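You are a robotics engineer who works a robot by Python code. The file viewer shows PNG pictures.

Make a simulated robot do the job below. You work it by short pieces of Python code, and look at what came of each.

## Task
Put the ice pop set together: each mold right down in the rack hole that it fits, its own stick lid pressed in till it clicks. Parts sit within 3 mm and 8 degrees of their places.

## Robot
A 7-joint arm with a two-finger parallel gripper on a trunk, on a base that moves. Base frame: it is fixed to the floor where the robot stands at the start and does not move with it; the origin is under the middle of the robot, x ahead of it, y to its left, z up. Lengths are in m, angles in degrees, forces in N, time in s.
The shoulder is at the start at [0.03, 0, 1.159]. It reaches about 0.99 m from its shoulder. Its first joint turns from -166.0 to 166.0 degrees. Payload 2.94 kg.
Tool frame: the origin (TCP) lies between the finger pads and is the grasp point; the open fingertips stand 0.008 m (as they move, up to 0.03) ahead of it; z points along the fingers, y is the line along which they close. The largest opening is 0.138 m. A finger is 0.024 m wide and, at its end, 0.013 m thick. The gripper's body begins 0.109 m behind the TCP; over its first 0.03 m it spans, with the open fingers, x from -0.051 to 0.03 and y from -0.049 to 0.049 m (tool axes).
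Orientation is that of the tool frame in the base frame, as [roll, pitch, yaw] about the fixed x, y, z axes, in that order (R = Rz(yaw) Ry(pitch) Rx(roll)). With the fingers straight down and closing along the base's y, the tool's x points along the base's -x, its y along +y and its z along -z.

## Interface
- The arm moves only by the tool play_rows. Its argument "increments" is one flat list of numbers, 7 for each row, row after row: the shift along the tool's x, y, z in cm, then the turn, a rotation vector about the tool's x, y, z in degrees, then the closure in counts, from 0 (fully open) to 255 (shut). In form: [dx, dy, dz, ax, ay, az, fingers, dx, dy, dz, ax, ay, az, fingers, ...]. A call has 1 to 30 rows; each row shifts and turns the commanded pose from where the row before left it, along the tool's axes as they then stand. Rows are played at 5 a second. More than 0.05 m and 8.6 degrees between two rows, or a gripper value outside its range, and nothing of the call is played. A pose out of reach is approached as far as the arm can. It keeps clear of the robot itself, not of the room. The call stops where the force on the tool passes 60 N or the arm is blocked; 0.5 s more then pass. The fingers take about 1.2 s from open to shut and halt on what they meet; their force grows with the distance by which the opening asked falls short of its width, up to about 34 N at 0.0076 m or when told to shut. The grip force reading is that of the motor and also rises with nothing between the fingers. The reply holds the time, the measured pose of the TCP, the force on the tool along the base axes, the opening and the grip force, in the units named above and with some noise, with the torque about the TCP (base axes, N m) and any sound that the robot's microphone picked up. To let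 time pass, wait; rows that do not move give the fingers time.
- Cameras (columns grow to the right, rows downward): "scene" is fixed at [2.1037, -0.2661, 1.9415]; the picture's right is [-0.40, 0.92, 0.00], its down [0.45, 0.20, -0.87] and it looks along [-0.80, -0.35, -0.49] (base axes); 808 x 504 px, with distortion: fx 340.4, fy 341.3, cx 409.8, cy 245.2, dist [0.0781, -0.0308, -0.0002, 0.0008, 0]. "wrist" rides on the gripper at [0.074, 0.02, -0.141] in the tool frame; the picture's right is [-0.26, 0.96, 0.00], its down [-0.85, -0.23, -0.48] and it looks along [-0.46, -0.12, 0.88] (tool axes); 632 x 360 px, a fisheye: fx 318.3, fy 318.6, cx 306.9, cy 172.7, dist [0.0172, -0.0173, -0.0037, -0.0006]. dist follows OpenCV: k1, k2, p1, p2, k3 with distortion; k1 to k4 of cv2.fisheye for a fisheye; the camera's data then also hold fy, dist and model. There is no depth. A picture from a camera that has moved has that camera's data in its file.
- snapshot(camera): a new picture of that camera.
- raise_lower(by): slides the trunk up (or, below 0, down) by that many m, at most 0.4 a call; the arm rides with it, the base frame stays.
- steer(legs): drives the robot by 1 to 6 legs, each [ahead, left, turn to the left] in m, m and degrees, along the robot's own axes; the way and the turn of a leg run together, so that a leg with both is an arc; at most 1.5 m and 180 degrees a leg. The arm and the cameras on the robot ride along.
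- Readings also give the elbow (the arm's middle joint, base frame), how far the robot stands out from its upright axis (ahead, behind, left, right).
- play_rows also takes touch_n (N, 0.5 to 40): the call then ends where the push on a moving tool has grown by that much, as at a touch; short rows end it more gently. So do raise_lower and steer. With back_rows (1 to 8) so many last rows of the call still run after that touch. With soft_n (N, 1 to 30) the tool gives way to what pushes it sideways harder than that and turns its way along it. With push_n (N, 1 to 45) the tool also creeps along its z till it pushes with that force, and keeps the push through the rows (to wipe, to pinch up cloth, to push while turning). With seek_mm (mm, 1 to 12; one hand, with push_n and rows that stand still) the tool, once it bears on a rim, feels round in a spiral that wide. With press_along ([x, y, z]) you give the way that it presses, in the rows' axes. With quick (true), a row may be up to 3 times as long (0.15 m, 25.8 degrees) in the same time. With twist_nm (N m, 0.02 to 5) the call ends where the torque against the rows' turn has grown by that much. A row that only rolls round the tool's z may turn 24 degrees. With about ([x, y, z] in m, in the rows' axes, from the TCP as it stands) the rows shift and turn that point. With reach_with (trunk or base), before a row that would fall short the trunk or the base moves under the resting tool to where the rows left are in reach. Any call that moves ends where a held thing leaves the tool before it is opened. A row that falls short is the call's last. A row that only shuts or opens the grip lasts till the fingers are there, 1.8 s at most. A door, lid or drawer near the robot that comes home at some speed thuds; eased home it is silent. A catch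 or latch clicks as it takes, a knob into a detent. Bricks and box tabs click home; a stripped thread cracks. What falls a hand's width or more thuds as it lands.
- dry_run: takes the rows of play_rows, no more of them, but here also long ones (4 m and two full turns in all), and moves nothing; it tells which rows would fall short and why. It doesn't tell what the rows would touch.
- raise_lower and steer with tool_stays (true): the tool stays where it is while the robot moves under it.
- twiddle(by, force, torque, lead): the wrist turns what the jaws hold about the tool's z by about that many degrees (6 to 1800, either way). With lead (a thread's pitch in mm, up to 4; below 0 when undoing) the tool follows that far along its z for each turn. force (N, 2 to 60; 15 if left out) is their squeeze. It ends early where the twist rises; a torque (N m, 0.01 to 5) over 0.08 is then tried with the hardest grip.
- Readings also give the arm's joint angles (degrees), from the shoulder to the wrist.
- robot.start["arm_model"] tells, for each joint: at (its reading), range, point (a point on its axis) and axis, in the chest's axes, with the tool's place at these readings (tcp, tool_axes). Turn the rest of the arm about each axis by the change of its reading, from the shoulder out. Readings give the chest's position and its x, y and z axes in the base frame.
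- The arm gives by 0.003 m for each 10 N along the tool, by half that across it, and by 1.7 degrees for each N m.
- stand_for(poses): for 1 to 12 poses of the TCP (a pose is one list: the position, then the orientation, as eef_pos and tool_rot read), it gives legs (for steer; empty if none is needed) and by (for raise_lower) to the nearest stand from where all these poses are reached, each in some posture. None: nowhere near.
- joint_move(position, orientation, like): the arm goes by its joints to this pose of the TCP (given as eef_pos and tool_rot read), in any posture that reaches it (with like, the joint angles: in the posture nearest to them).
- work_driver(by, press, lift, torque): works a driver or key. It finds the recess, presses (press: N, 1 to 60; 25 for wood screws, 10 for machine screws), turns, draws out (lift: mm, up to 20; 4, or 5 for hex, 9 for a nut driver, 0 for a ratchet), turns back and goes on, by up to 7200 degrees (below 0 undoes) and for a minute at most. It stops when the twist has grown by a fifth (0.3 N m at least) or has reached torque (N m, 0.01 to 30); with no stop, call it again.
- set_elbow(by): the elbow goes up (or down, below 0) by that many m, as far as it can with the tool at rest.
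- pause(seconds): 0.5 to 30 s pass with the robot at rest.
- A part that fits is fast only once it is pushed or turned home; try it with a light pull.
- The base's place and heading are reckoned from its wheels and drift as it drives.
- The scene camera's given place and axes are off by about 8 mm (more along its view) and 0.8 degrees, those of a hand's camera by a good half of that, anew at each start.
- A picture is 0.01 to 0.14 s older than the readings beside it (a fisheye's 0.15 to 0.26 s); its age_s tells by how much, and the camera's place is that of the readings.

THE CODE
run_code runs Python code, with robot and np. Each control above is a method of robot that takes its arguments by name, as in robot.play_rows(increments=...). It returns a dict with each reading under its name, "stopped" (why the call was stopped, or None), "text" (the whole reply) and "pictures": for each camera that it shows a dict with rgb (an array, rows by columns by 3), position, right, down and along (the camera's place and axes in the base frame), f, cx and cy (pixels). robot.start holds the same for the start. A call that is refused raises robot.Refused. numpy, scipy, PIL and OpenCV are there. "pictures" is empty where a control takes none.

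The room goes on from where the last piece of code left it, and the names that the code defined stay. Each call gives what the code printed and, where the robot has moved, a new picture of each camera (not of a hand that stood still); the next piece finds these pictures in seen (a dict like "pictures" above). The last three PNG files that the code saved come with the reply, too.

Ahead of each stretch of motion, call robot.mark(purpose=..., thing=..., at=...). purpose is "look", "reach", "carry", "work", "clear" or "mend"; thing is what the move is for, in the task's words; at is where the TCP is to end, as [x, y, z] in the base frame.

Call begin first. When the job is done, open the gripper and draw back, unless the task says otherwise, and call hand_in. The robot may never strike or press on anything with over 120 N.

Request:
begin()

```text
The code runs in /workdir/runs/start0.
clock: 0.0
eef_pos: [0.1665, -0.2954, 1.2616]
tool_rot: [-180.0, 0.1, -180.0]
contact_force: [0.0, -0.2, 0.2]
wrist_torque: [-0.01, 0.03, 0.05]
finger_gap: 0.1379
finger_force: 0.1
joint angles: [4.4, -16.5, -47.8, 103.0, -12.1, 88.2, -50.6]
elbow: [-0.0519, -0.0152, 1.5115]
trunk travel left (down, up): [-0.379, 0.075]
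robot x, y, heading: [-0.0, 0.0016, 0.0]
stands out: [0.283, 0.283, 0.283, 0.388]
chest position: [-0.0004, -0.0007, 1.1585]
chest axes: [[1.0, 0.0, 0.0], [0.0, 1.0, 0.0], [0.0, 0.0, 1.0]]
at 0 s; pictures: scene, wrist
```

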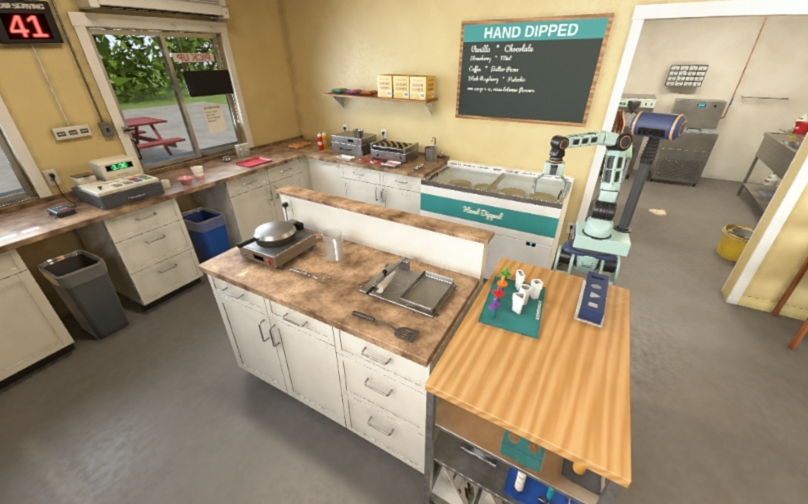

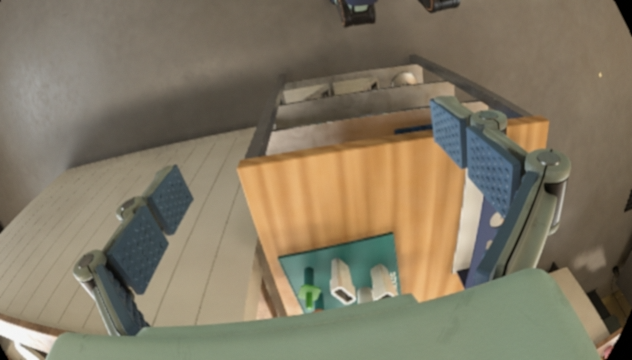

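```python
import cv2, json
from PIL import Image
s=robot.start
print(s.keys())
for k,v in s.items():
    if k not in('pictures',): print(k,v)
for c,p in s['pictures'].items():
    print(c,{k:v for k,v in p.items() if k!='rgb'})
def crop(p,box,sc,name):
    im=Image.fromarray(p['rgb'] if isinstance(p,dict) else p).crop(box)
    im=im.resize((im.width*sc,im.height*sc),Image.BICUBIC); im.save(name)
crop(s['pictures']['scene'],(470,250,630,350),7,'a.png')
crop(s['pictures']['wrist'],(260,160,530,330),4,'b.png')
```

```text
dict_keys(['stopped', 'text', 'clock', 'eef_pos', 'tool_rot', 'contact_force', 'wrist_torque', 'finger_gap', 'finger_force', 'joint angles', 'elbow', 'trunk travel left (down, up)', 'robot x, y, heading', 'stands out', 'chest position', 'chest axes', 'pictures', 'arm_model'])
stopped None
text clock: 0.0
eef_pos: [0.1665, -0.2954, 1.2616]
tool_rot: [-180.0, 0.1, -180.0]
contact_force: [0.0, -0.2, 0.2]
wrist_torque: [-0.01, 0.03, 0.05]
finger_gap: 0.1379
finger_force: 0.1
joint angles: [4.4, -16.5, -47.8, 103.0, -12.1, 88.2, -50.6]
elbow: [-0.0519, -0.0152, 1.5115]
trunk travel left (down, up): [-0.379, 0.075]
robot x, y, heading: [-0.0, 0.0016, 0.0]
stands out: [0.283, 0.283, 0.283, 0.388]
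chest position: [-0.0004, -0.0007, 1.1585]
chest axes: [[1.0, 0.0, 0.0], [0.0, 1.0, 0.0], [0.0, 0.0, 1.0]]
clock 0.0
eef_pos [0.1665, -0.2954, 1.2616]
tool_rot [-180.0, 0.1, -180.0]
contact_force [0.0, -0.2, 0.2]
wrist_torque [-0.01, 0.03, 0.05]
finger_gap 0.1379
finger_force 0.1
joint angles [4.4, -16.5, -47.8, 103.0, -12.1, 88.2, -50.6]
elbow [-0.0519, -0.0152, 1.5115]
trunk travel left (down, up) [-0.379, 0.075]
robot x, y, heading [-0.0, 0.0016, 0.0]
stands out [0.283, 0.283, 0.283, 0.388]
chest position [-0.0004, -0.0007, 1.1585]
chest axes [[1.0, 0.0, 0.0], [0.0, 1.0, 0.0], [0.0, 0.0, 1.0]]
arm_model {'at': [4.38, -16.47, -47.77, 103.04, -12.11, 88.23, -50.57], 'range': [[-164.0, 164.0], [-84.0, 118.0], [-147.0, 147.0], [2.0, 147.0], [-164.0, 164.0], [-115.0, 115.0], [-172.0, 172.0]], 'point': [[0.03, 0.0, -0.14], [0.03, 0.0, 0.0], [-0.0005, 0.0023, 0.1036], [-0.0517, -0.0191, 0.3517], [0.0145, -0.111, 0.3817], [0.1656, -0.2947, 0.3744], [0.1656, -0.2947, 0.3044]], 'axis': [[0.0, 0.0, -1.0], [0.0764, 0.9971, 0.0], [-0.2826, 0.0217, 0.959], [0.7594, 0.6159, 0.2099], [0.6347, -0.7721, -0.0308], [0.7725, 0.635, 0.0002], [0.0002, 0.0001, -1.0]], 'slides': [False, False, False, False, False, False, False], 'tcp': [0.1656, -0.2947, 0.1024], 'tool_axes': [[-1.0, 0.0002, -0.0002], [0.0002, 1.0, 0.0001], [0.0002, 0.0001, -1.0]]}
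scene {'position': array([ 2.1037, -0.2661,  1.9415]), 'right': array([-0.4032,  0.9151,  0.    ]), 'down': array([ 0.4468,  0.1969, -0.8727]), 'along': array([-0.7986, -0.3519, -0.4883]), 'f': 340.4, 'cx': 409.8, 'cy': 245.2, 'fy': 341.3, 'dist': array([ 0.0781, -0.0308, -0.0002,  0.0008,  0.    ]), 'model': 'radial', 'age_s': 0.045}
wrist {'position': array([ 0.0919, -0.2757,  1.4029]), 'right': array([2.622e-01, 9.650e-01, 1.000e-04]), 'down': array([ 0.849 , -0.2308,  0.4754]), 'along': array([ 0.4588, -0.1246, -0.8797]), 'f': 318.3, 'cx': 306.9, 'cy': 172.7, 'fy': 318.6, 'dist': array([ 0.0172, -0.0173, -0.0037, -0.0006]), 'model': 'fisheye', 'age_s': 0.227}
at 0 s; pictures: a.png, b.png
```

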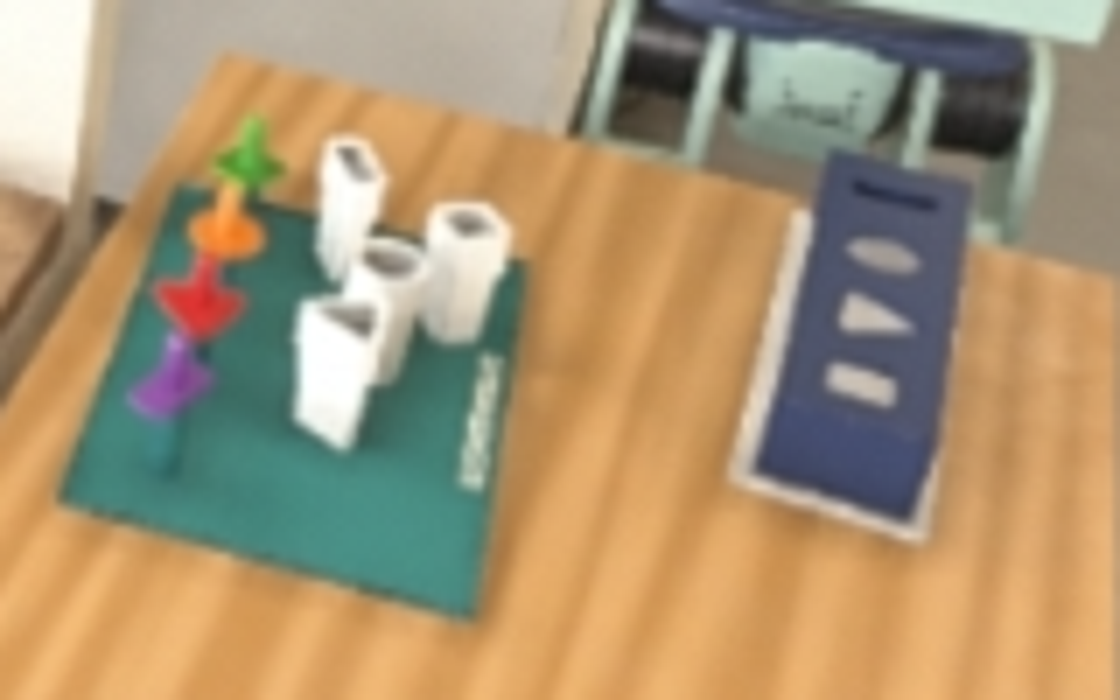

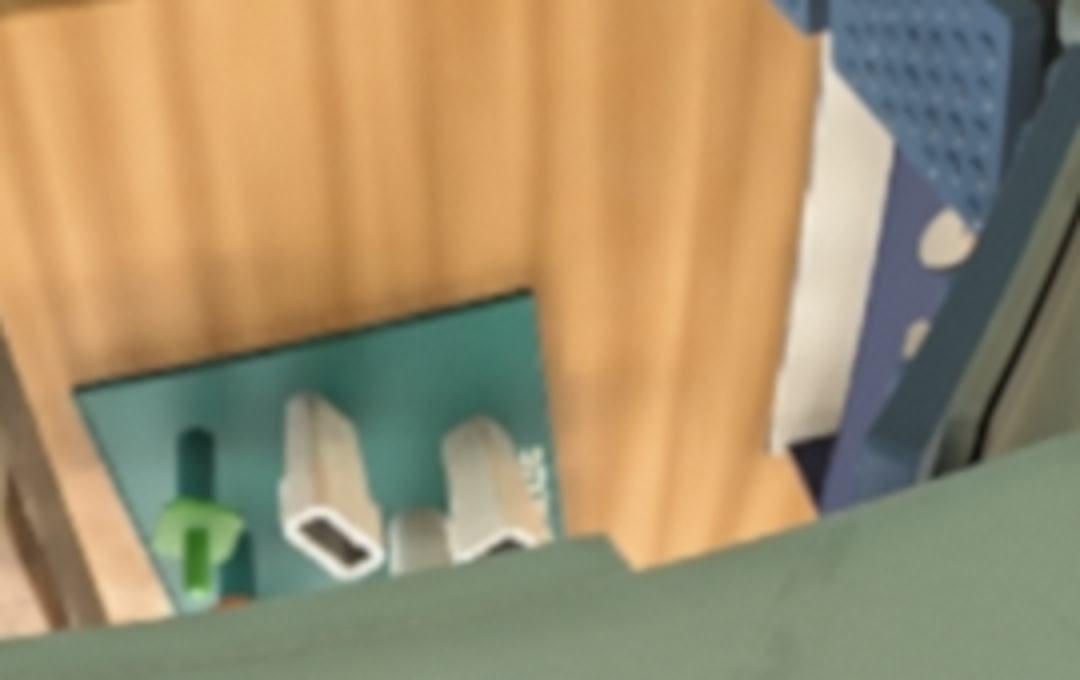

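```python
from scipy.spatial.transform import Rotation as Rot
from scipy.optimize import least_squares
np.set_printoptions(precision=4,suppress=True,linewidth=150)
def camR(p):
    R=np.array([p['right'],p['down'],p['along']],float).T
    u,_,vt=np.linalg.svd(R); return u@vt
def K_(p): return np.array([[p['f'],0,p['cx']],[0,p['fy'],p['cy']],[0,0,1.]])
def ray(p,uv):
    uv=np.array(uv,float).reshape(-1,1,2)
    if p['model']=='fisheye': n=cv2.fisheye.undistortPoints(uv,K_(p),np.array(p['dist'],float))
    else: n=cv2.undistortPoints(uv,K_(p),np.array(p['dist'],float))
    n=n.reshape(-1,2); d=np.c_[n,np.ones(len(n))]@camR(p).T
    return d/np.linalg.norm(d,axis=1,keepdims=True)
def proj(p,X):
    X=np.array(X,float).reshape(-1,3); c=(X-p['position'])@camR(p)
    if p['model']=='fisheye':
        r=np.hypot(c[:,0],c[:,1]); th=np.arctan2(r,c[:,2]); k=p['dist']
        td=th*(1+k[0]*th**2+k[1]*th**4+k[2]*th**6+k[3]*th**8); s_=td/np.maximum(r,1e-12)
        return np.c_[p['f']*c[:,0]*s_+p['cx'],p['fy']*c[:,1]*s_+p['cy']]
    return cv2.projectPoints(c,np.zeros(3),np.zeros(3),K_(p),np.array(p['dist'],float))[0].reshape(-1,2)
def onz(p,uv,z):
    d=ray(p,uv); o=np.array(p['position']); return o+d*((z-o[2])/d[:,2:3])
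def tri(obs):
    A=np.zeros((3,3));b=np.zeros(3)
    for p,uv in obs:
        d=ray(p,uv)[0];M=np.eye(3)-np.outer(d,d);A+=M;b+=M@p['position']
    X=np.linalg.solve(A,b); return X,[ (proj(p,X)[0]-uv).round(1) for p,uv in obs]
S0=s['pictures']['scene'];W0=s['pictures']['wrist']
a=lambda x,y:(470+(x+.5)/7-.5,250+(y+.5)/7-.5); b=lambda x,y:(260+(x+.5)/4-.5,160+(y+.5)/4-.5)
print(tri([(S0,a(178,185)),(W0,b(75,388))]))
print(tri([(S0,a(529,262)),(W0,b(531,290))]))
print(tri([(S0,a(226,52)),(W0,(238,163))]))
print('mold',tri([(S0,a(353,160)),(W0,b(333,541))]))
print('green',tri([(S0,a(255,120)),(W0,b(197,590))]))
print('oval',tri([(S0,a(883,256)),(W0,b(948,238))]))
```

```text
(array([ 0.5325, -0.4598,  0.9045]), [array([0.2, 0.1]), array([-0.5,  0.2])])
(array([ 0.5302, -0.2126,  0.9065]), [array([-0.1, -0. ]), array([ 0.3, -0.1])])
(array([ 0.3048, -0.4646,  0.8952]), [array([0.3, 0.1]), array([-0.9,  0.3])])
mold (array([ 0.587 , -0.3377,  0.9944]), [array([0.2, 0.1]), array([-0.4,  0.1])])
green (array([ 0.5875, -0.4072,  1.0098]), [array([0.2, 0.1]), array([-0.4,  0.1])])
oval (array([ 0.5176, -0.0035,  0.9659]), [array([-0.5,  0.1]), array([ 1. , -0.1])])
at 0 s; pictures: none, as the robot has not moved
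```

```python
def snap(cam,n=1):
    ps=[]
    for i in range(n):
        r=robot.snapshot(camera=cam); ps.append(r['pictures'][cam])
    p=dict(ps[-1]); p['rgb']=np.mean([q['rgb'].astype(float) for q in ps],0).round().astype(np.uint8)
    for k in('position','right','down','along'): p[k]=np.mean([q[k] for q in ps],0)
    return p
r=robot.snapshot(camera='scene'); print(r.keys(), r['text'])
S1=snap('scene',8)
crop(S1,(475,258,555,338),12,'a.png'); crop(S1,(565,260,620,335),12,'b.png')
for n,uv,z in [('m1',a(353,160),.994),('m2',a(468,220),.994),('m3',a(390,262),.994),('m4',a(345,315),.994),('g',a(255,120),1.01),('o',a(228,185),1.01),('r',a(205,258),1.01),('p',a(180,335),1.01),
 ('h1',a(895,196),.966),('h2',a(883,256),.966),('h3',a(870,315),.966),('h4',a(860,387),.966),('c',a(831,150),.966),('c',a(972,180),.966),('c',a(938,438),.966),('c',a(785,400),.966),('tb',a(730,480),.9),('tb',a(925,543),.9),('mat',a(58,500),.904),('mat',a(476,620),.904)]:
    print(n,onz(S0,uv,z)[0])
for uv in [(426,387),(632,487),(629,289),(502,257)]: print(onz(S0,uv,.9))
```

```text
dict_keys(['stopped', 'text', 'taken', 'pictures']) taken
m1 [ 0.5861 -0.3386  0.994 ]
m2 [ 0.6296 -0.2578  0.994 ]
m3 [ 0.7006 -0.2991  0.994 ]
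m4 [ 0.7713 -0.3176  0.994 ]
g [ 0.5874 -0.408   1.01  ]
o [ 0.6779 -0.4102  1.01  ]
r [ 0.7689 -0.4082  1.01  ]
p [ 0.8567 -0.4067  1.01  ]
h1 [0.4339 0.008  0.966 ]
h2 [ 0.516  -0.0014  0.966 ]
h3 [ 0.5914 -0.0107  0.966 ]
h4 [ 0.6751 -0.0181  0.966 ]
c [ 0.3879 -0.0313  0.966 ]
c [0.3901 0.0569 0.966 ]
c [0.7092 0.023  0.966 ]
c [ 0.7082 -0.0599  0.966 ]
tb [ 0.7144 -0.077   0.9   ]
tb [0.7272 0.0308 0.9   ]
mat [ 0.9149 -0.4593  0.904 ]
mat [ 0.9148 -0.21    0.904 ]
[[ 1.3235 -0.5469  0.9   ]]
[[1.3832 0.074  0.9   ]]
[[0.3683 0.1625 0.9   ]]
[[ 0.3116 -0.4646  0.9   ]]
at 0 s; pictures: a.png, b.png
```

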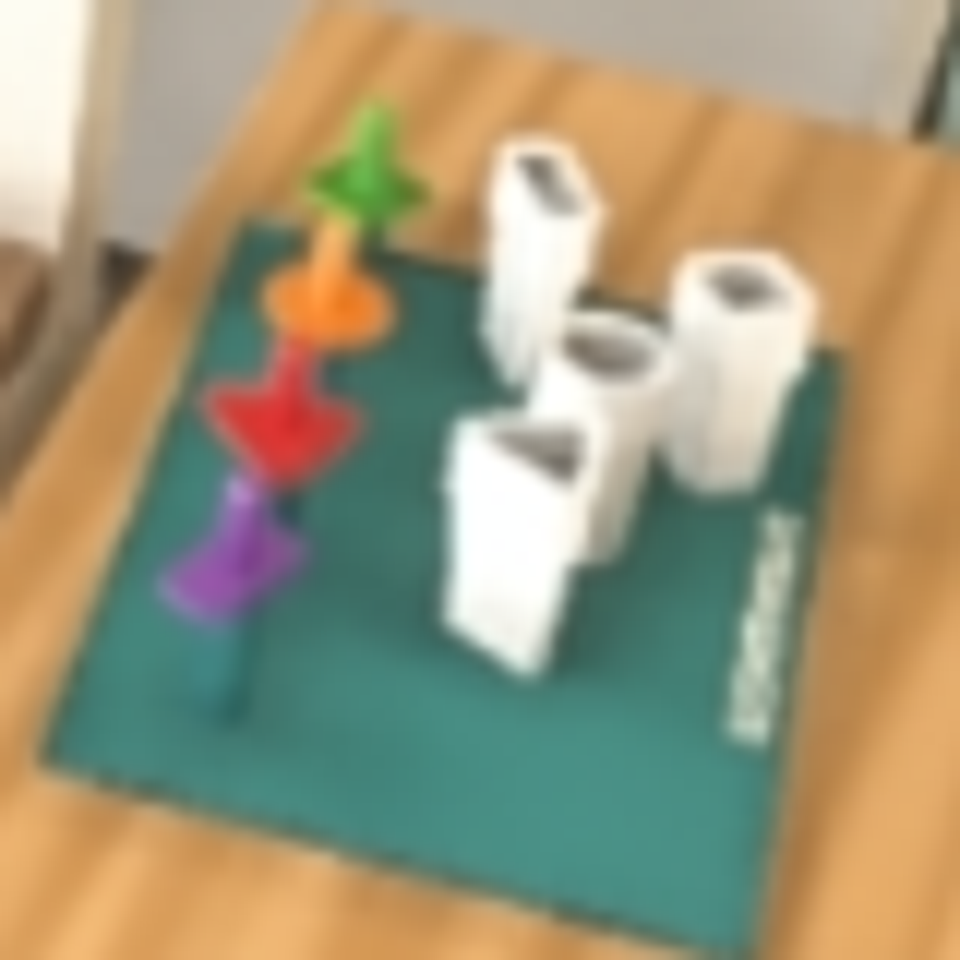

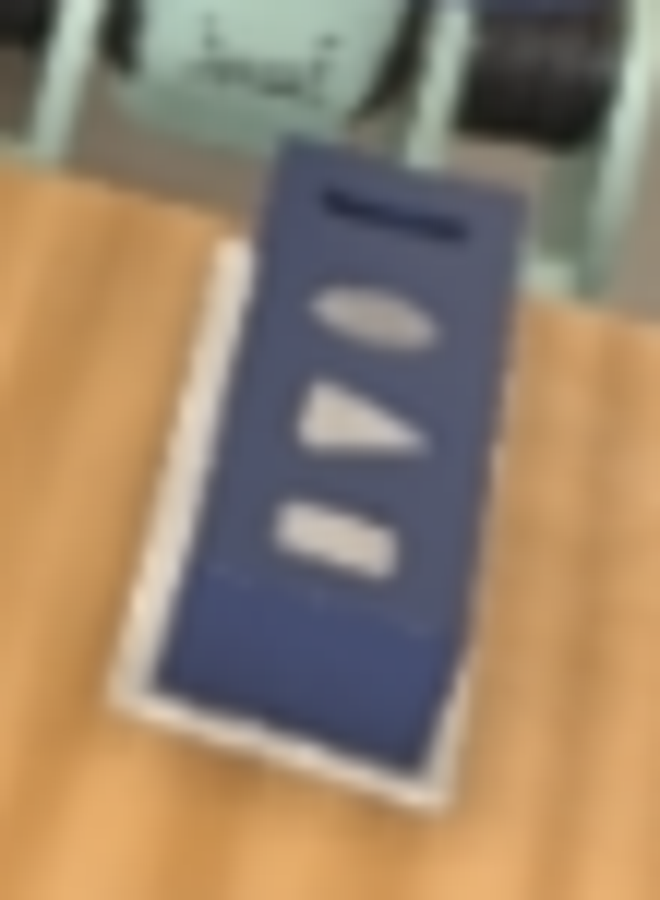

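```python
def ortho(p,z,x0,x1,y0,y1,res,name=None,grid=None):
    # top view: up = +x, left = +y
    xs=np.arange(x1,x0,-res); ys=np.arange(y1,y0,-res)
    X,Y=np.meshgrid(xs,ys,indexing='ij')
    uv=proj(p,np.c_[X.ravel(),Y.ravel(),np.full(X.size,z)]).astype(np.float32).reshape(*X.shape,2)
    im=cv2.remap(p['rgb'],uv[...,0],uv[...,1],cv2.INTER_CUBIC)
    if grid:
        im=im.copy()
        for x in np.arange(np.ceil(x0/grid)*grid,x1,grid):
            r_=int(round((x1-x)/res)); cv2.line(im,(0,r_),(12,r_),(255,0,0),1); cv2.putText(im,'%.2f'%x,(14,r_+4),0,.4,(255,0,0),1)
        for y in np.arange(np.ceil(y0/grid)*grid,y1,grid):
            c_=int(round((y1-y)/res)); cv2.line(im,(c_,0),(c_,12),(255,0,0),1); cv2.putText(im,'%.2f'%y,(c_-18,24),0,.4,(255,0,0),1)
    if name: Image.fromarray(im).save(name)
    return im
ortho(S1,.985,.35,.95,-.5,.1,.0006,'a.png',.05)
print('table edge wrist',onz(W0,[(238,164),(300,156),(400,142),(548,120)],.9))
print('lower frame',[onz(W0,[(282,76),(414,56)],z) for z in (0,.15)])
print('wall foot',onz(W0,[(255,128),(160,145),(70,168)],0))
print('freezer foot',onz(S1,[(553,268)],0), 'top',onz(S1,[(573,178),(563,205)],.9))
crop(S1,(470,100,700,300),5,'b.png')
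crop(W0,(0,0,632,360),2,'c.png')
def pose_rot(yaw,tilt=0):
    # yaw 0: closing along y, camera on robot side; tilt>0: fingers lean away from the camera side
    R0=np.diag([-1.,1,-1])
    return Rot.from_euler('z',yaw,degrees=True).as_matrix()@Rot.from_euler('y',-tilt,degrees=True).as_matrix()@R0
def rpy(R): return Rot.from_matrix(R).as_euler('xyz',degrees=True)
print(pose_rot(0,30))
for t in (0,15,25,35,45):
    P=[[.857,-.407,1.0,*rpy(pose_rot(0,t))],[.857,-.407,1.08,*rpy(pose_rot(0,t))],[.675,-.018,1.0,*rpy(pose_rot(0,0))]]
    try: print(t,robot.stand_for(poses=[list(map(float,q)) for q in P])['text'])
    except Exception as e: print(t,e)
```

```text
table edge wrist [[ 0.3046 -0.4617  0.9   ]
 [ 0.319  -0.3499  0.9   ]
 [ 0.338  -0.1729  0.9   ]
 [ 0.3653  0.1574  0.9   ]]
lower frame [array([[ 0.3259, -0.4533,  0.    ],
       [ 0.3761,  0.1448,  0.    ]]), array([[ 0.3009, -0.4343,  0.15  ],
       [ 0.3457,  0.0998,  0.15  ]])]
wall foot [[ 0.528  -0.648   0.    ]
 [ 0.4698 -1.16    0.    ]
 [ 0.4126 -1.8618  0.    ]]
freezer foot [[-1.2272 -0.1209  0.    ]] top [[-1.3971 -0.1343  0.9   ]
 [-0.6647 -0.1838  0.9   ]]
[[-0.866  0.     0.5  ]
 [ 0.     1.     0.   ]
 [-0.5    0.    -0.866]]
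0 legs: None
by: None
15 legs: None
by: None
25 legs: None
by: None
35 legs: [[0.075, -0.15, 0.0]]
by: 0.0
45 legs: [[0.075, -0.15, 0.0]]
by: 0.0
at 0 s; pictures: scene, wrist, a.png, b.png, c.png
```

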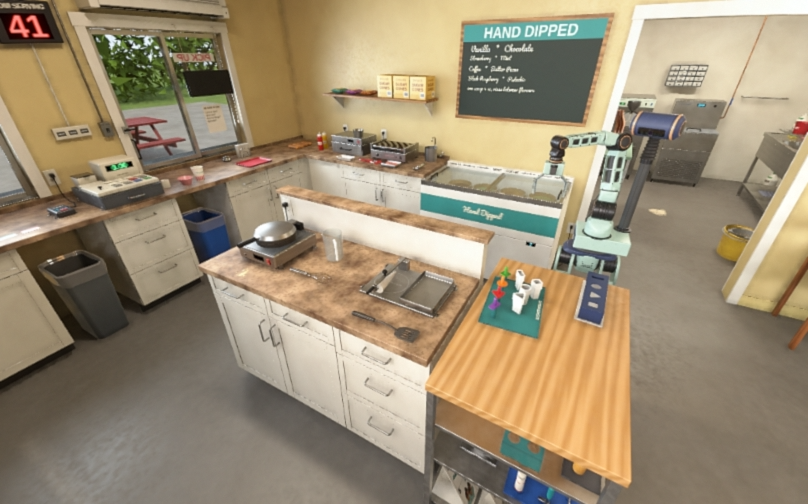

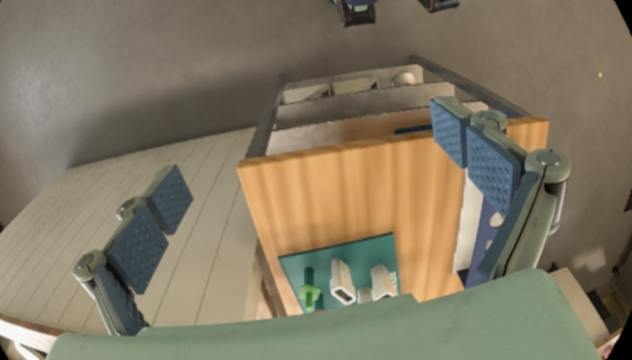

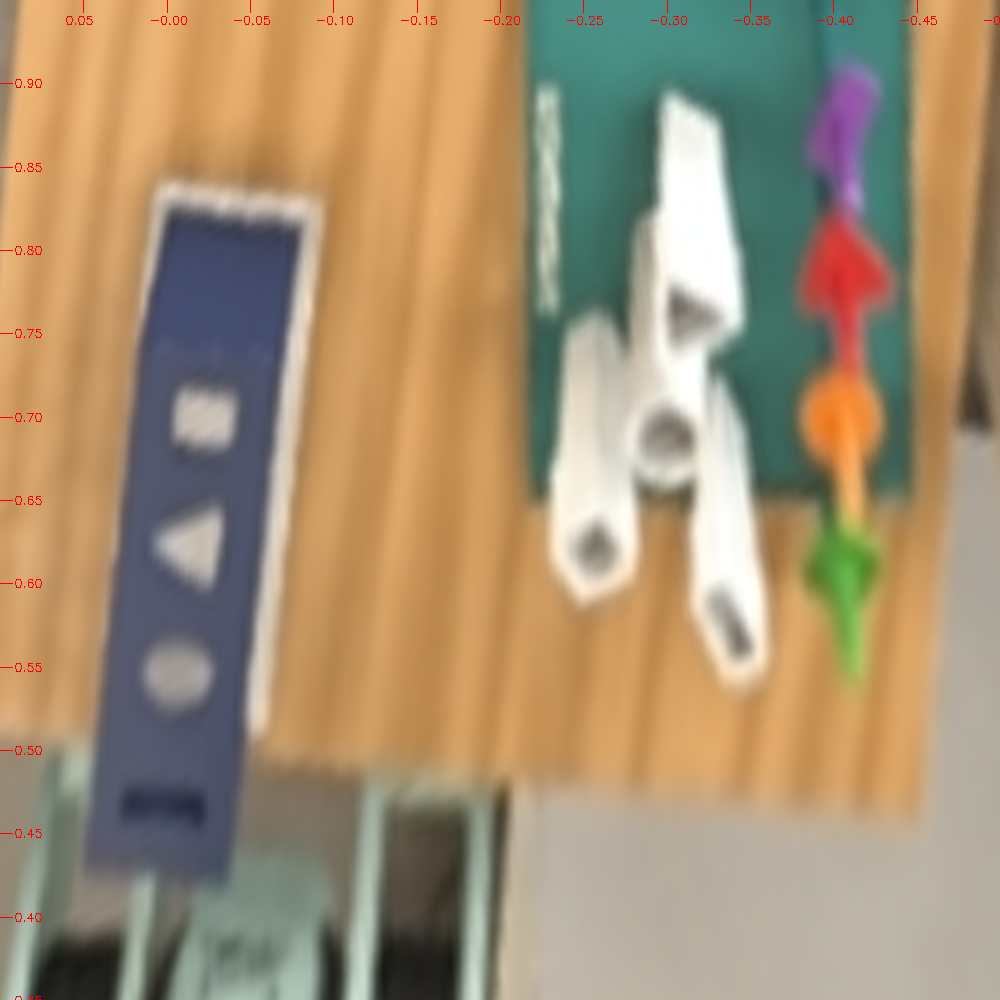

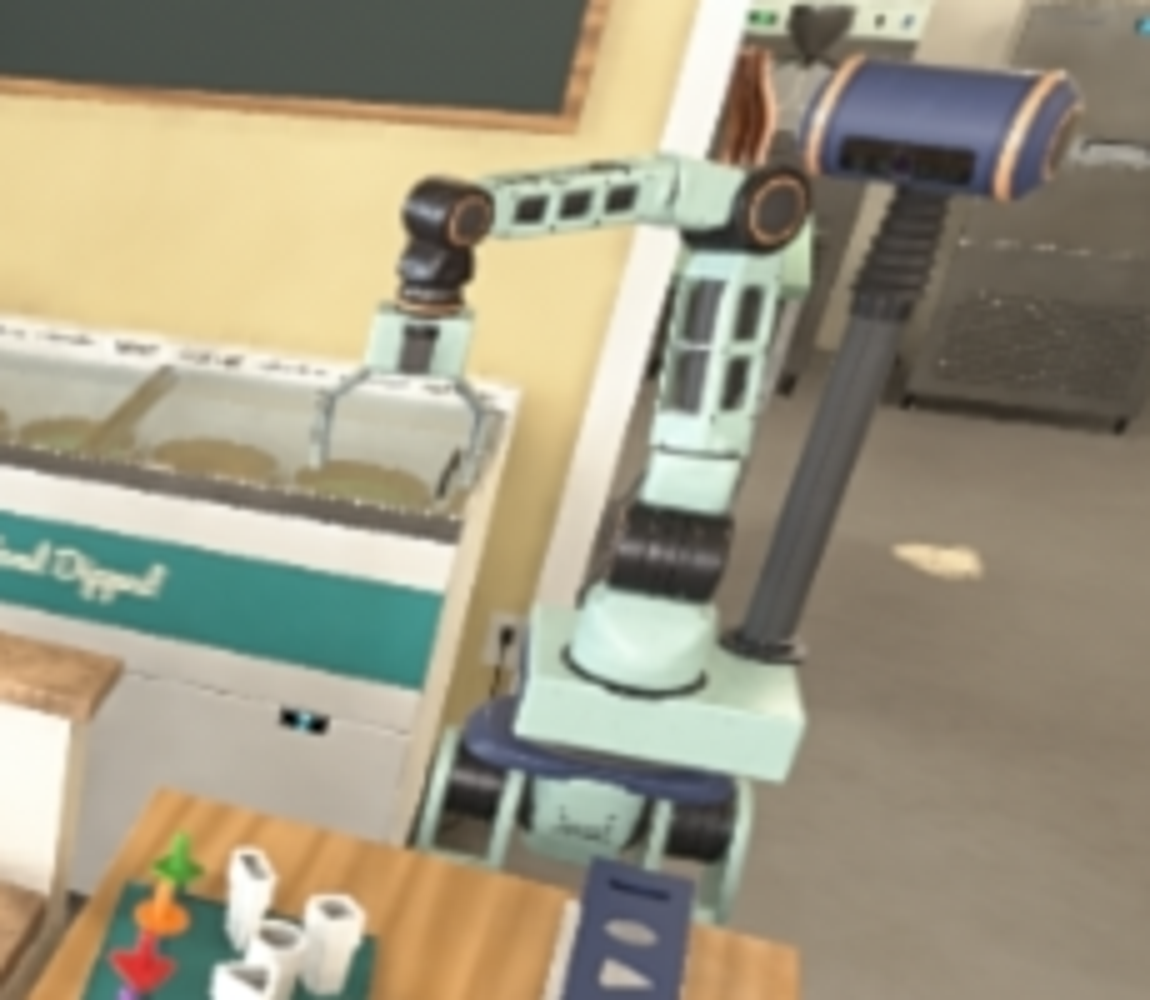

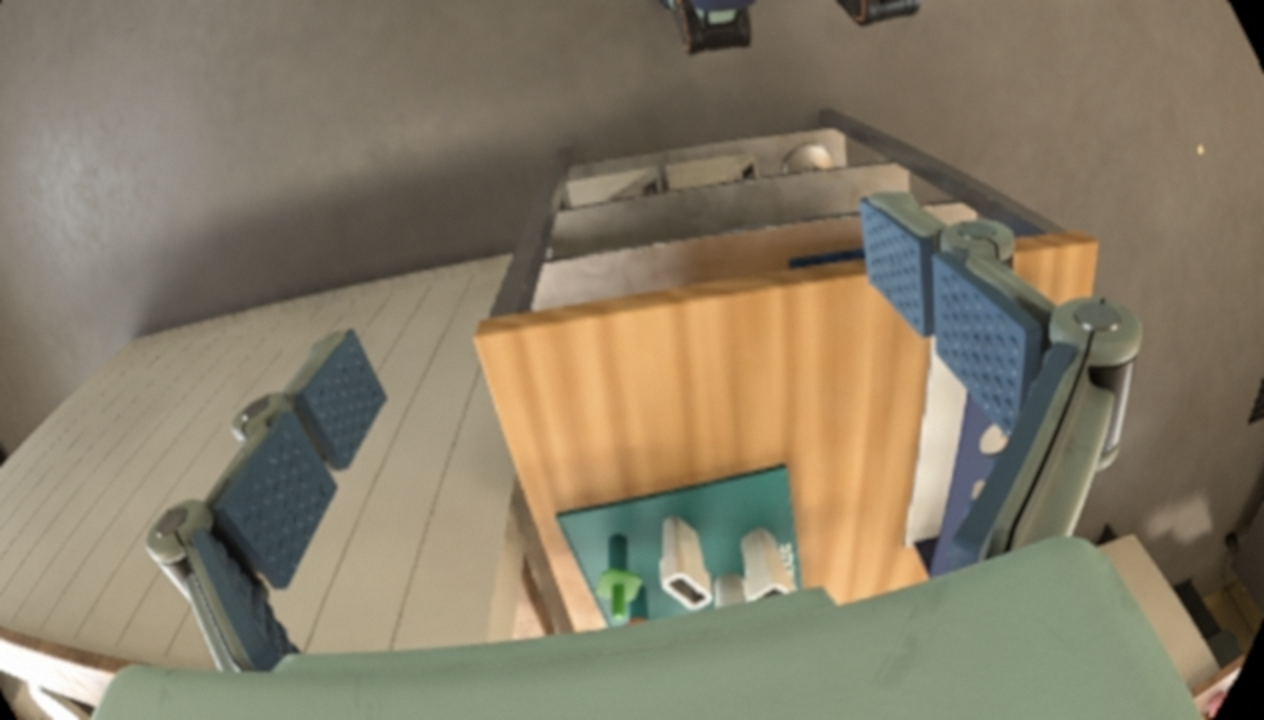

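```python
for z in (0,.1,.2,.3,.5,.7): print(z,onz(W0,[(346,26),(374,22),(432,12),(458,7)],z).round(3).tolist())
def sf(P):
    try: return robot.stand_for(poses=[list(map(float,q)) for q in P])['text'].replace('\n',' ')
    except Exception as e: return str(e)
for t in (0,10,15,20,25,30,35):
    print(t,sf([[.857,-.407,1.0,*rpy(pose_rot(0,t))],[.857,-.407,1.08,*rpy(pose_rot(0,t))]]),'|',sf([[.769,-.407,1.0,*rpy(pose_rot(0,t))],[.769,-.407,1.08,*rpy(pose_rot(0,t))]]),'|',sf([[.771,-.318,.98,*rpy(pose_rot(0,t))],[.771,-.318,1.08,*rpy(pose_rot(0,t))]]))
import inspect
print([m for m in dir(robot) if not m.startswith('_')])
```

```text
0 [[0.182, -0.127, 0.0], [0.191, -0.004, 0.0], [0.192, 0.269, 0.0], [0.185, 0.403, 0.0]]
0.1 [[0.175, -0.138, 0.1], [0.184, -0.024, 0.1], [0.185, 0.23, 0.1], [0.179, 0.355, 0.1]]
0.2 [[0.169, -0.148, 0.2], [0.177, -0.043, 0.2], [0.178, 0.191, 0.2], [0.172, 0.306, 0.2]]
0.3 [[0.163, -0.159, 0.3], [0.17, -0.062, 0.3], [0.171, 0.152, 0.3], [0.165, 0.258, 0.3]]
0.5 [[0.15, -0.18, 0.5], [0.156, -0.101, 0.5], [0.156, 0.075, 0.5], [0.152, 0.161, 0.5]]
0.7 [[0.137, -0.201, 0.7], [0.141, -0.14, 0.7], [0.142, -0.003, 0.7], [0.139, 0.064, 0.7]]
0 legs: None by: None | legs: None by: None | legs: None by: None
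10 legs: None by: None | legs: [[0.15, -0.75, 0.0]] by: 0.0 | legs: [[0.075, -0.15, 0.0]] by: 0.0
15 legs: None by: None | legs: [[0.075, -0.15, 0.0]] by: 0.0 | legs: [[0.075, -0.15, 0.0]] by: 0.0
20 legs: None by: None | legs: [[0.075, -0.15, 0.0]] by: 0.0 | legs: [[0.075, -0.15, 0.0]] by: 0.0
25 legs: [[0.15, -0.75, 0.0], [0.0, 0.0, 15.0]] by: 0.0 | legs: [[0.075, -0.15, 0.0]] by: 0.0 | legs: [[0.075, -0.15, 0.0]] by: 0.0
30 legs: [[0.15, -0.75, 0.0]] by: 0.0 | legs: [[0.075, -0.15, 0.0]] by: 0.0 | legs: [[0.075, -0.15, 0.0]] by: 0.0
35 legs: [[0.075, -0.15, 0.0]] by: 0.0 | legs: [[0.075, -0.15, 0.0]] by: 0.0 | legs: [[0.075, -0.15, 0.0]] by: 0.0
['Refused', 'start']
at 0 s; pictures: scene, wrist
```

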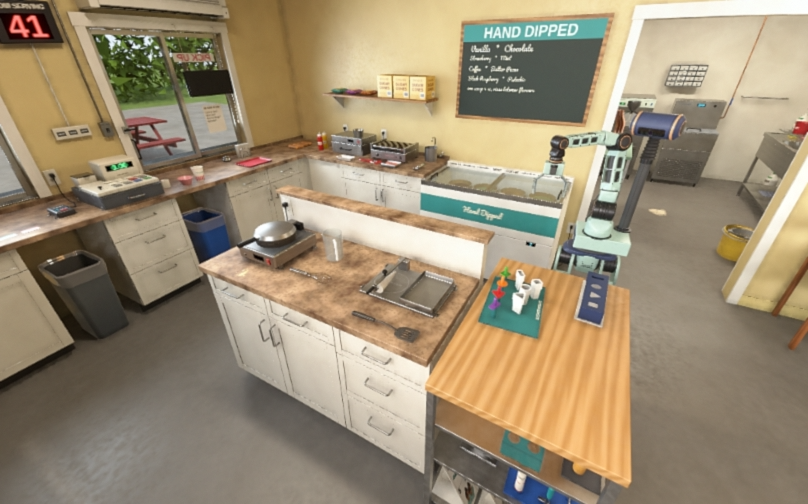

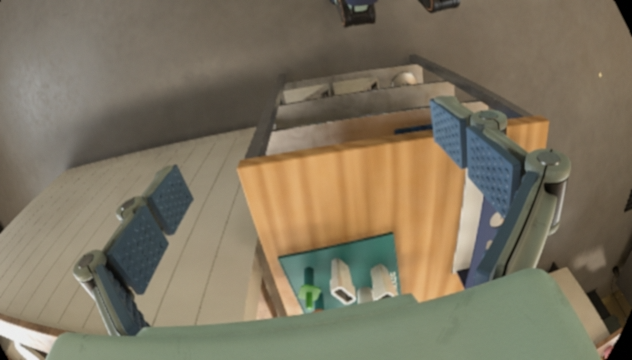

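```python
W0=snap('wrist',6)
views=[]
last=dict(s)
def keep(r):
    global last
    last=r; return r
def brief(r):
    print('t',r.get('clock'),'pos',r['eef_pos'],'rot',r['tool_rot'],'F',r['contact_force'],'T',r['wrist_torque'],'gap',r['finger_gap'],'ff',r['finger_force'],'stop',r['stopped'])
def look(tag,n=6):
    p=snap('wrist',n); p['tag']=tag; p['eef']=np.array(last['eef_pos']); p['rot']=np.array(last['tool_rot']); p['gap']=last['finger_gap']; views.append(p); return p
W0['tag']='start';W0['eef']=np.array(s['eef_pos']);W0['rot']=np.array(s['tool_rot']);W0['gap']=s['finger_gap'];views.append(W0)
for i in range(3):
    q=robot.snapshot(camera='wrist')['pictures']['wrist']; print(q['position'],q['right'],q['along'])
robot.mark(purpose='reach',thing='stand at the table for the molds and the rack',at=[0.24,-0.445,1.26])
r=keep(robot.steer(legs=[[0.075,-0.15,0.0]])); print(r['text'])
W1=look('stand')
```

```text
[ 0.0919 -0.2757  1.4029] [0.2622 0.965  0.0001] [ 0.4588 -0.1246 -0.8797]
[ 0.0919 -0.2757  1.4029] [0.2622 0.965  0.0001] [ 0.4588 -0.1246 -0.8797]
[ 0.0919 -0.2757  1.4029] [0.2622 0.965  0.0001] [ 0.4588 -0.1246 -0.8797]
clock: 2.9
eef_pos: [0.2401, -0.4462, 1.2605]
tool_rot: [-180.0, 0.1, 179.9]
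contact_force: [-0.4, 0.4, -0.1]
wrist_torque: [-0.03, 0.0, -0.01]
finger_gap: 0.1379
finger_force: 0.0
joint angles: [-2.8, -19.1, -51.8, 103.0, -14.9, 89.1, -47.2]
elbow: [0.0076, -0.1836, 1.5057]
trunk travel left (down, up): [-0.378, 0.075]
robot x, y, heading: [0.0794, -0.1482, -0.2]
stands out: [0.283, 0.283, 0.283, 0.388]
chest position: [0.0764, -0.1511, 1.1592]
chest axes: [[1.0, -0.0012, 0.0], [0.0012, 1.0, 0.0002], [0.0, -0.0002, 1.0]]
at 3 s; pictures: scene, wrist
```

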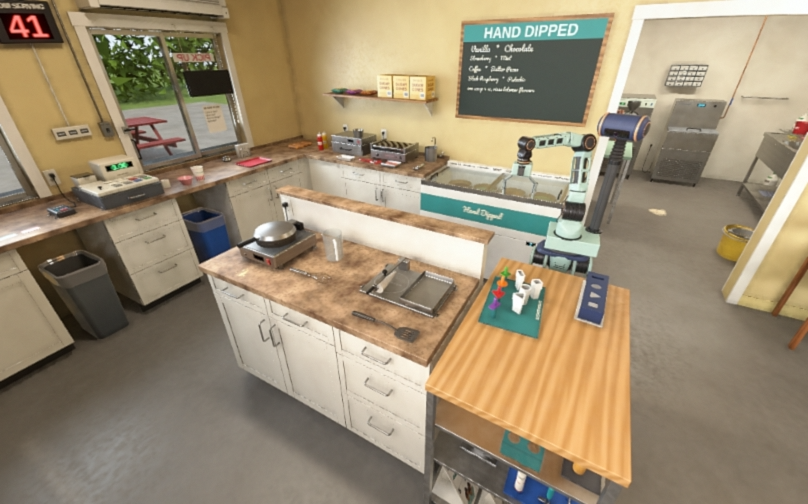

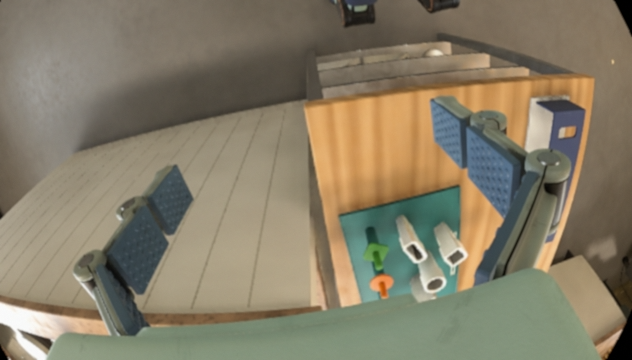

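```python
from scipy.spatial.transform import Slerp
from scipy.interpolate import PchipInterpolator
def Rm(e): return Rot.from_euler('xyz',e,degrees=True).as_matrix()
cmd=dict(p=np.array(last['eef_pos']),R=Rm(last['tool_rot']),g=0)
def cnt(gap): return float(np.clip(255*(1-gap/0.138),0,255))
def path(wps,vmax=.035,wmax=6.5,p0=None,R0=None,blend=.03,ease=True,nmin=2):
    # wps: list of (pos,R); returns list of poses sampled with rounded corners and eased speed
    P=[cmd['p'] if p0 is None else p0]+[np.array(w[0],float) for w in wps]
    Rs=[cmd['R'] if R0 is None else R0]+[w[1] for w in wps]
    cost=[max(np.linalg.norm(P[i+1]-P[i])/vmax,np.degrees(Rot.from_matrix(Rs[i].T@Rs[i+1]).magnitude())/wmax,1e-3) for i in range(len(wps))]
    T=np.r_[0,np.cumsum(cost)]; sl=Slerp(T,Rot.from_matrix(np.array(Rs))); P=np.array(P)
    lin=lambda t:np.array([np.interp(t,T,P[:,k]) for k in range(3)])
    def at(t):
        for i in range(1,len(T)-1):
            h=min(blend/vmax,cost[i-1]/2,cost[i]/2)
            if abs(t-T[i])<h:
                u=(t-T[i]+h)/(2*h); p=(1-u)**2*lin(T[i]-h)+2*u*(1-u)*P[i]+u*u*lin(T[i]+h)
                ra=sl(T[i]-h+u*h); rb=sl(T[i]+u*h); rr=ra*Rot.from_rotvec((ra.inv()*rb).as_rotvec()*u)
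                return p,rr.as_matrix()
        return lin(t),sl(min(t,T[-1])).as_matrix()
    n=nmin
    while True:
        w=np.minimum(1,np.minimum(np.arange(1,n+1),np.arange(n,0,-1))/2.5) if ease else np.ones(n)
        if w.sum()>=T[-1]-1e-9: break
        n+=1
    ts=np.cumsum(w)/w.sum()*T[-1]
    return [at(t) for t in ts]
def rows_of(poses,g,p0=None,R0=None):
    p=cmd['p'] if p0 is None else p0; R=cmd['R'] if R0 is None else R0; out=[]
    g=np.broadcast_to(g,(len(poses),))
    for (q,Q),gi in zip(poses,g):
        out+=list(R.T@(q-p)*100)+list(Rot.from_matrix(R.T@Q).as_rotvec(degrees=True))+[round(float(gi))]; p,R=q,Q
    return [float(x) for x in out]
def play(poses,g=None,verbose=False,**kw):
    if g is None: g=cmd['g']
    r=keep(robot.play_rows(increments=rows_of(poses,g),**kw))
    cmd['g']=float(np.ravel(g)[-1])
    if r['stopped'] or any(k in kw for k in('push_n','soft_n','seek_mm')):
        cmd['p']=np.array(r['eef_pos']);cmd['R']=Rm(r['tool_rot'])
    else: cmd['p'],cmd['R']=poses[-1]
    if verbose: print(r['text'])
    else: brief(r)
    print('  err mm',((np.array(r['eef_pos'])-poses[-1][0])*1e3).round(1),'deg',Rot.from_matrix(Rm(r['tool_rot'])@poses[-1][1].T).as_rotvec(degrees=True).round(2),'q',r['joint angles'])
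    return r
def go(wps,g=None,vmax=.035,wmax=6.5,blend=.03,verbose=False,**kw):
    return play(path(wps,vmax,wmax,blend=blend),g,verbose,**kw)
def dry(wps):
    return robot.dry_run(increments=rows_of([(np.array(w[0],float),w[1]) for w in wps],cmd['g']))['text']
crop(W1,(335,180,485,310),7,'a.png'); crop(W1,(510,80,610,170),7,'b.png')
ortho(W1,.99,.5,.8,-.47,-.2,.0004,'c.png',.05)
print(dry([([.52,-.2,1.13],pose_rot(0))]))
for t in (15,20,25,30): print(t,dry([([.52,-.2,1.13],pose_rot(0)),([.857,-.407,1.09],pose_rot(0,t)),([.857,-.407,1.0],pose_rot(0,t))]))
for t in (0,5,10): print(t,dry([([.52,-.2,1.13],pose_rot(0)),([.771,-.318,1.08],pose_rot(0,t)),([.771,-.318,.98],pose_rot(0,t))]))
```

```text
every row is in reach
15 would fall short: row 2, 3 (row 2: the arm is stretched; short by 0.055 m and 2.0 degrees; no clear posture reaches the last pose from here; it does with the base 0.1 m ahead and 0.0 to the left; it does with the tool turned by [0.0, -30.0, 0.0] degrees about the base axes; with reach_with the robot looks for a place from which the rows are in reach)
20 would fall short: row 2, 3 (row 2: the arm is stretched; short by 0.026 m and 1.0 degrees; another posture of the arm reaches the last pose; with reach_with the robot looks for a place from which the rows are in reach)
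25 every row is in reach
30 every row is in reach
0 every row is in reach
5 every row is in reach
10 every row is in reach
at 3 s; pictures: scene, wrist, a.png, b.png, c.png
```

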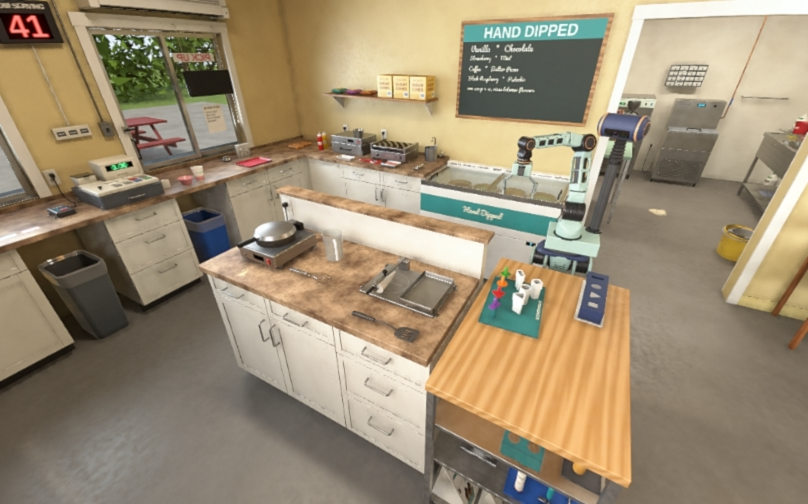

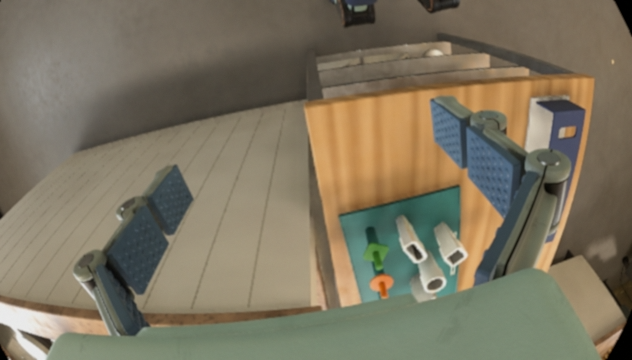

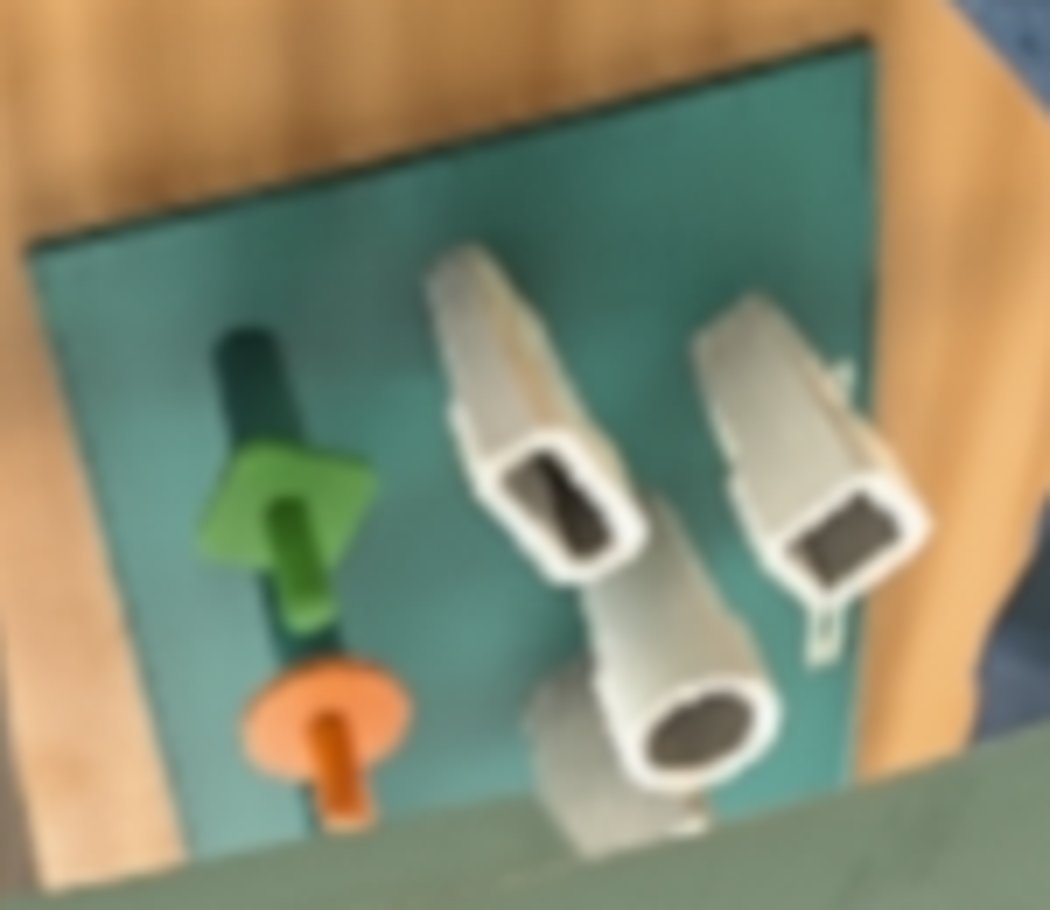

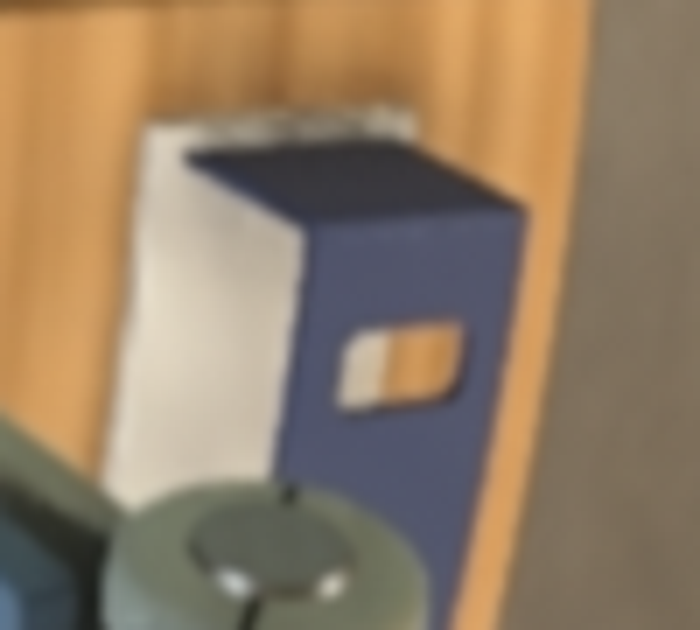

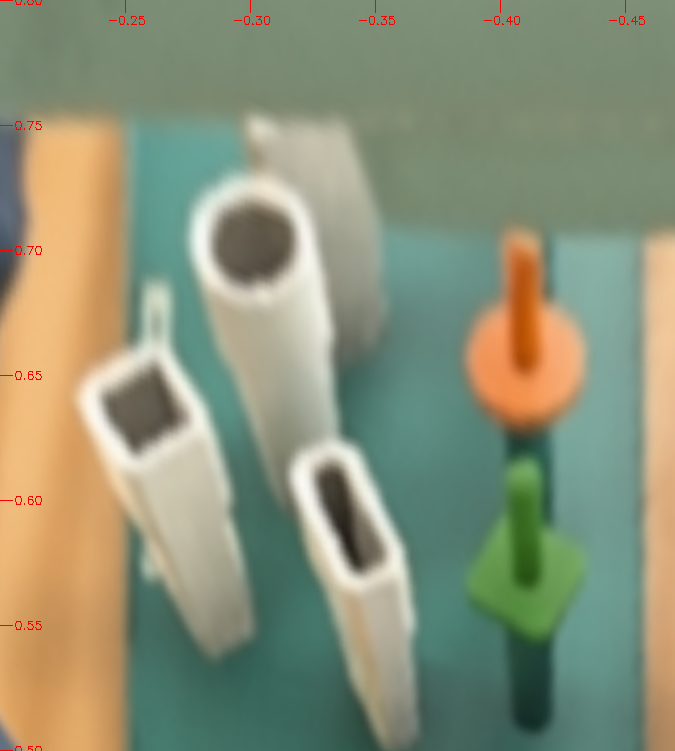

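```python
Rt0=np.array(s['arm_model']['tool_axes']).T
for v in views:
    R=Rm(v['rot']); print(R.T@(v['position']-v['eef']), (R.T@camR(v)).round(4).tolist())
CAM_T=np.array([0.0745,0.0202,-0.1411]); CAM_R=Rm(views[0]['rot']).T@camR(views[0])
def fake(p,R):
    q=dict(W0); q['position']=np.array(p)+R@CAM_T; C=R@CAM_R; q['right'],q['down'],q['along']=C.T; return q
pts=dict(bar=[.59,-.338,.99],sq=[.635,-.258,.99],rd=[.703,-.301,.99],tr=[.773,-.318,.99],g=[.59,-.41,1],p=[.857,-.41,1],h1=[.434,.008,.966],h2=[.516,0,.966],h3=[.595,-.01,.966],h4=[.675,-.018,.966])
for P,yaw in [([.52,-.3,1.15],0),([.5,-.28,1.14],0),([.55,-.27,1.12],0),([.48,-.28,1.14],15)]:
    f=fake(P,pose_rot(yaw)); print(P,yaw,{k:proj(f,v)[0].round().astype(int).tolist() for k,v in pts.items()})
```

```text
[ 0.0744  0.0197 -0.1414] [[-0.2622, -0.8498, -0.4573], [0.965, -0.2308, -0.1246], [0.0004, -0.4739, 0.8806]]
[ 0.0732  0.0192 -0.1423] [[-0.2626, -0.8493, -0.458], [0.9649, -0.2317, -0.1237], [-0.001, -0.4744, 0.8803]]
[0.52, -0.3, 1.15] 0 {'bar': [290, 167], 'sq': [371, 185], 'rd': [345, 238], 'tr': [343, 278], 'g': [226, 186], 'p': [296, 327], 'h1': [543, -25], 'h2': [547, 40], 'h3': [543, 102], 'h4': [536, 158]}
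[0.5, -0.28, 1.14] 0 {'bar': [277, 191], 'sq': [358, 208], 'rd': [333, 259], 'tr': [332, 295], 'g': [215, 210], 'p': [287, 340], 'h1': [539, -9], 'h2': [542, 59], 'h3': [536, 122], 'h4': [528, 178]}
[0.55, -0.27, 1.12] 0 {'bar': [250, 161], 'sq': [341, 182], 'rd': [316, 242], 'tr': [317, 285], 'g': [182, 183], 'p': [270, 335], 'h1': [535, -53], 'h2': [543, 20], 'h3': [540, 90], 'h4': [533, 153]}
[0.48, -0.28, 1.14] 15 {'bar': [254, 197], 'sq': [326, 230], 'rd': [291, 271], 'tr': [281, 304], 'g': [190, 202], 'p': [228, 337], 'h1': [548, 70], 'h2': [531, 132], 'h3': [509, 187], 'h4': [488, 235]}
at 3 s; pictures: none, as the robot has not moved
```

```python
robot.mark(purpose='reach',thing='round mold',at=[0.703,-0.301,0.98])
r=go([([.57,-.305,1.11],pose_rot(0))],g=cnt(.085),vmax=.04)
V=look('in1')
crop(V,(0,0,632,360),2,'a.png'); crop(V,(170,100,450,320),5,'b.png')
```

```text
t 5.8 pos [0.57, -0.3055, 1.1101] rot [-180.0, -0.2, 179.7] F [0.4, -0.2, -0.4] T [-0.04, 0.02, -0.02] gap 0.0851 ff 0.1 stop None
  err mm [ 0.  -0.5  0.1] deg [ 0.   0.2 -0.3] q [-11.6, 23.8, -39.2, 92.9, 15.8, 69.1, -30.8]
at 6 s; pictures: scene, wrist, a.png, b.png
```

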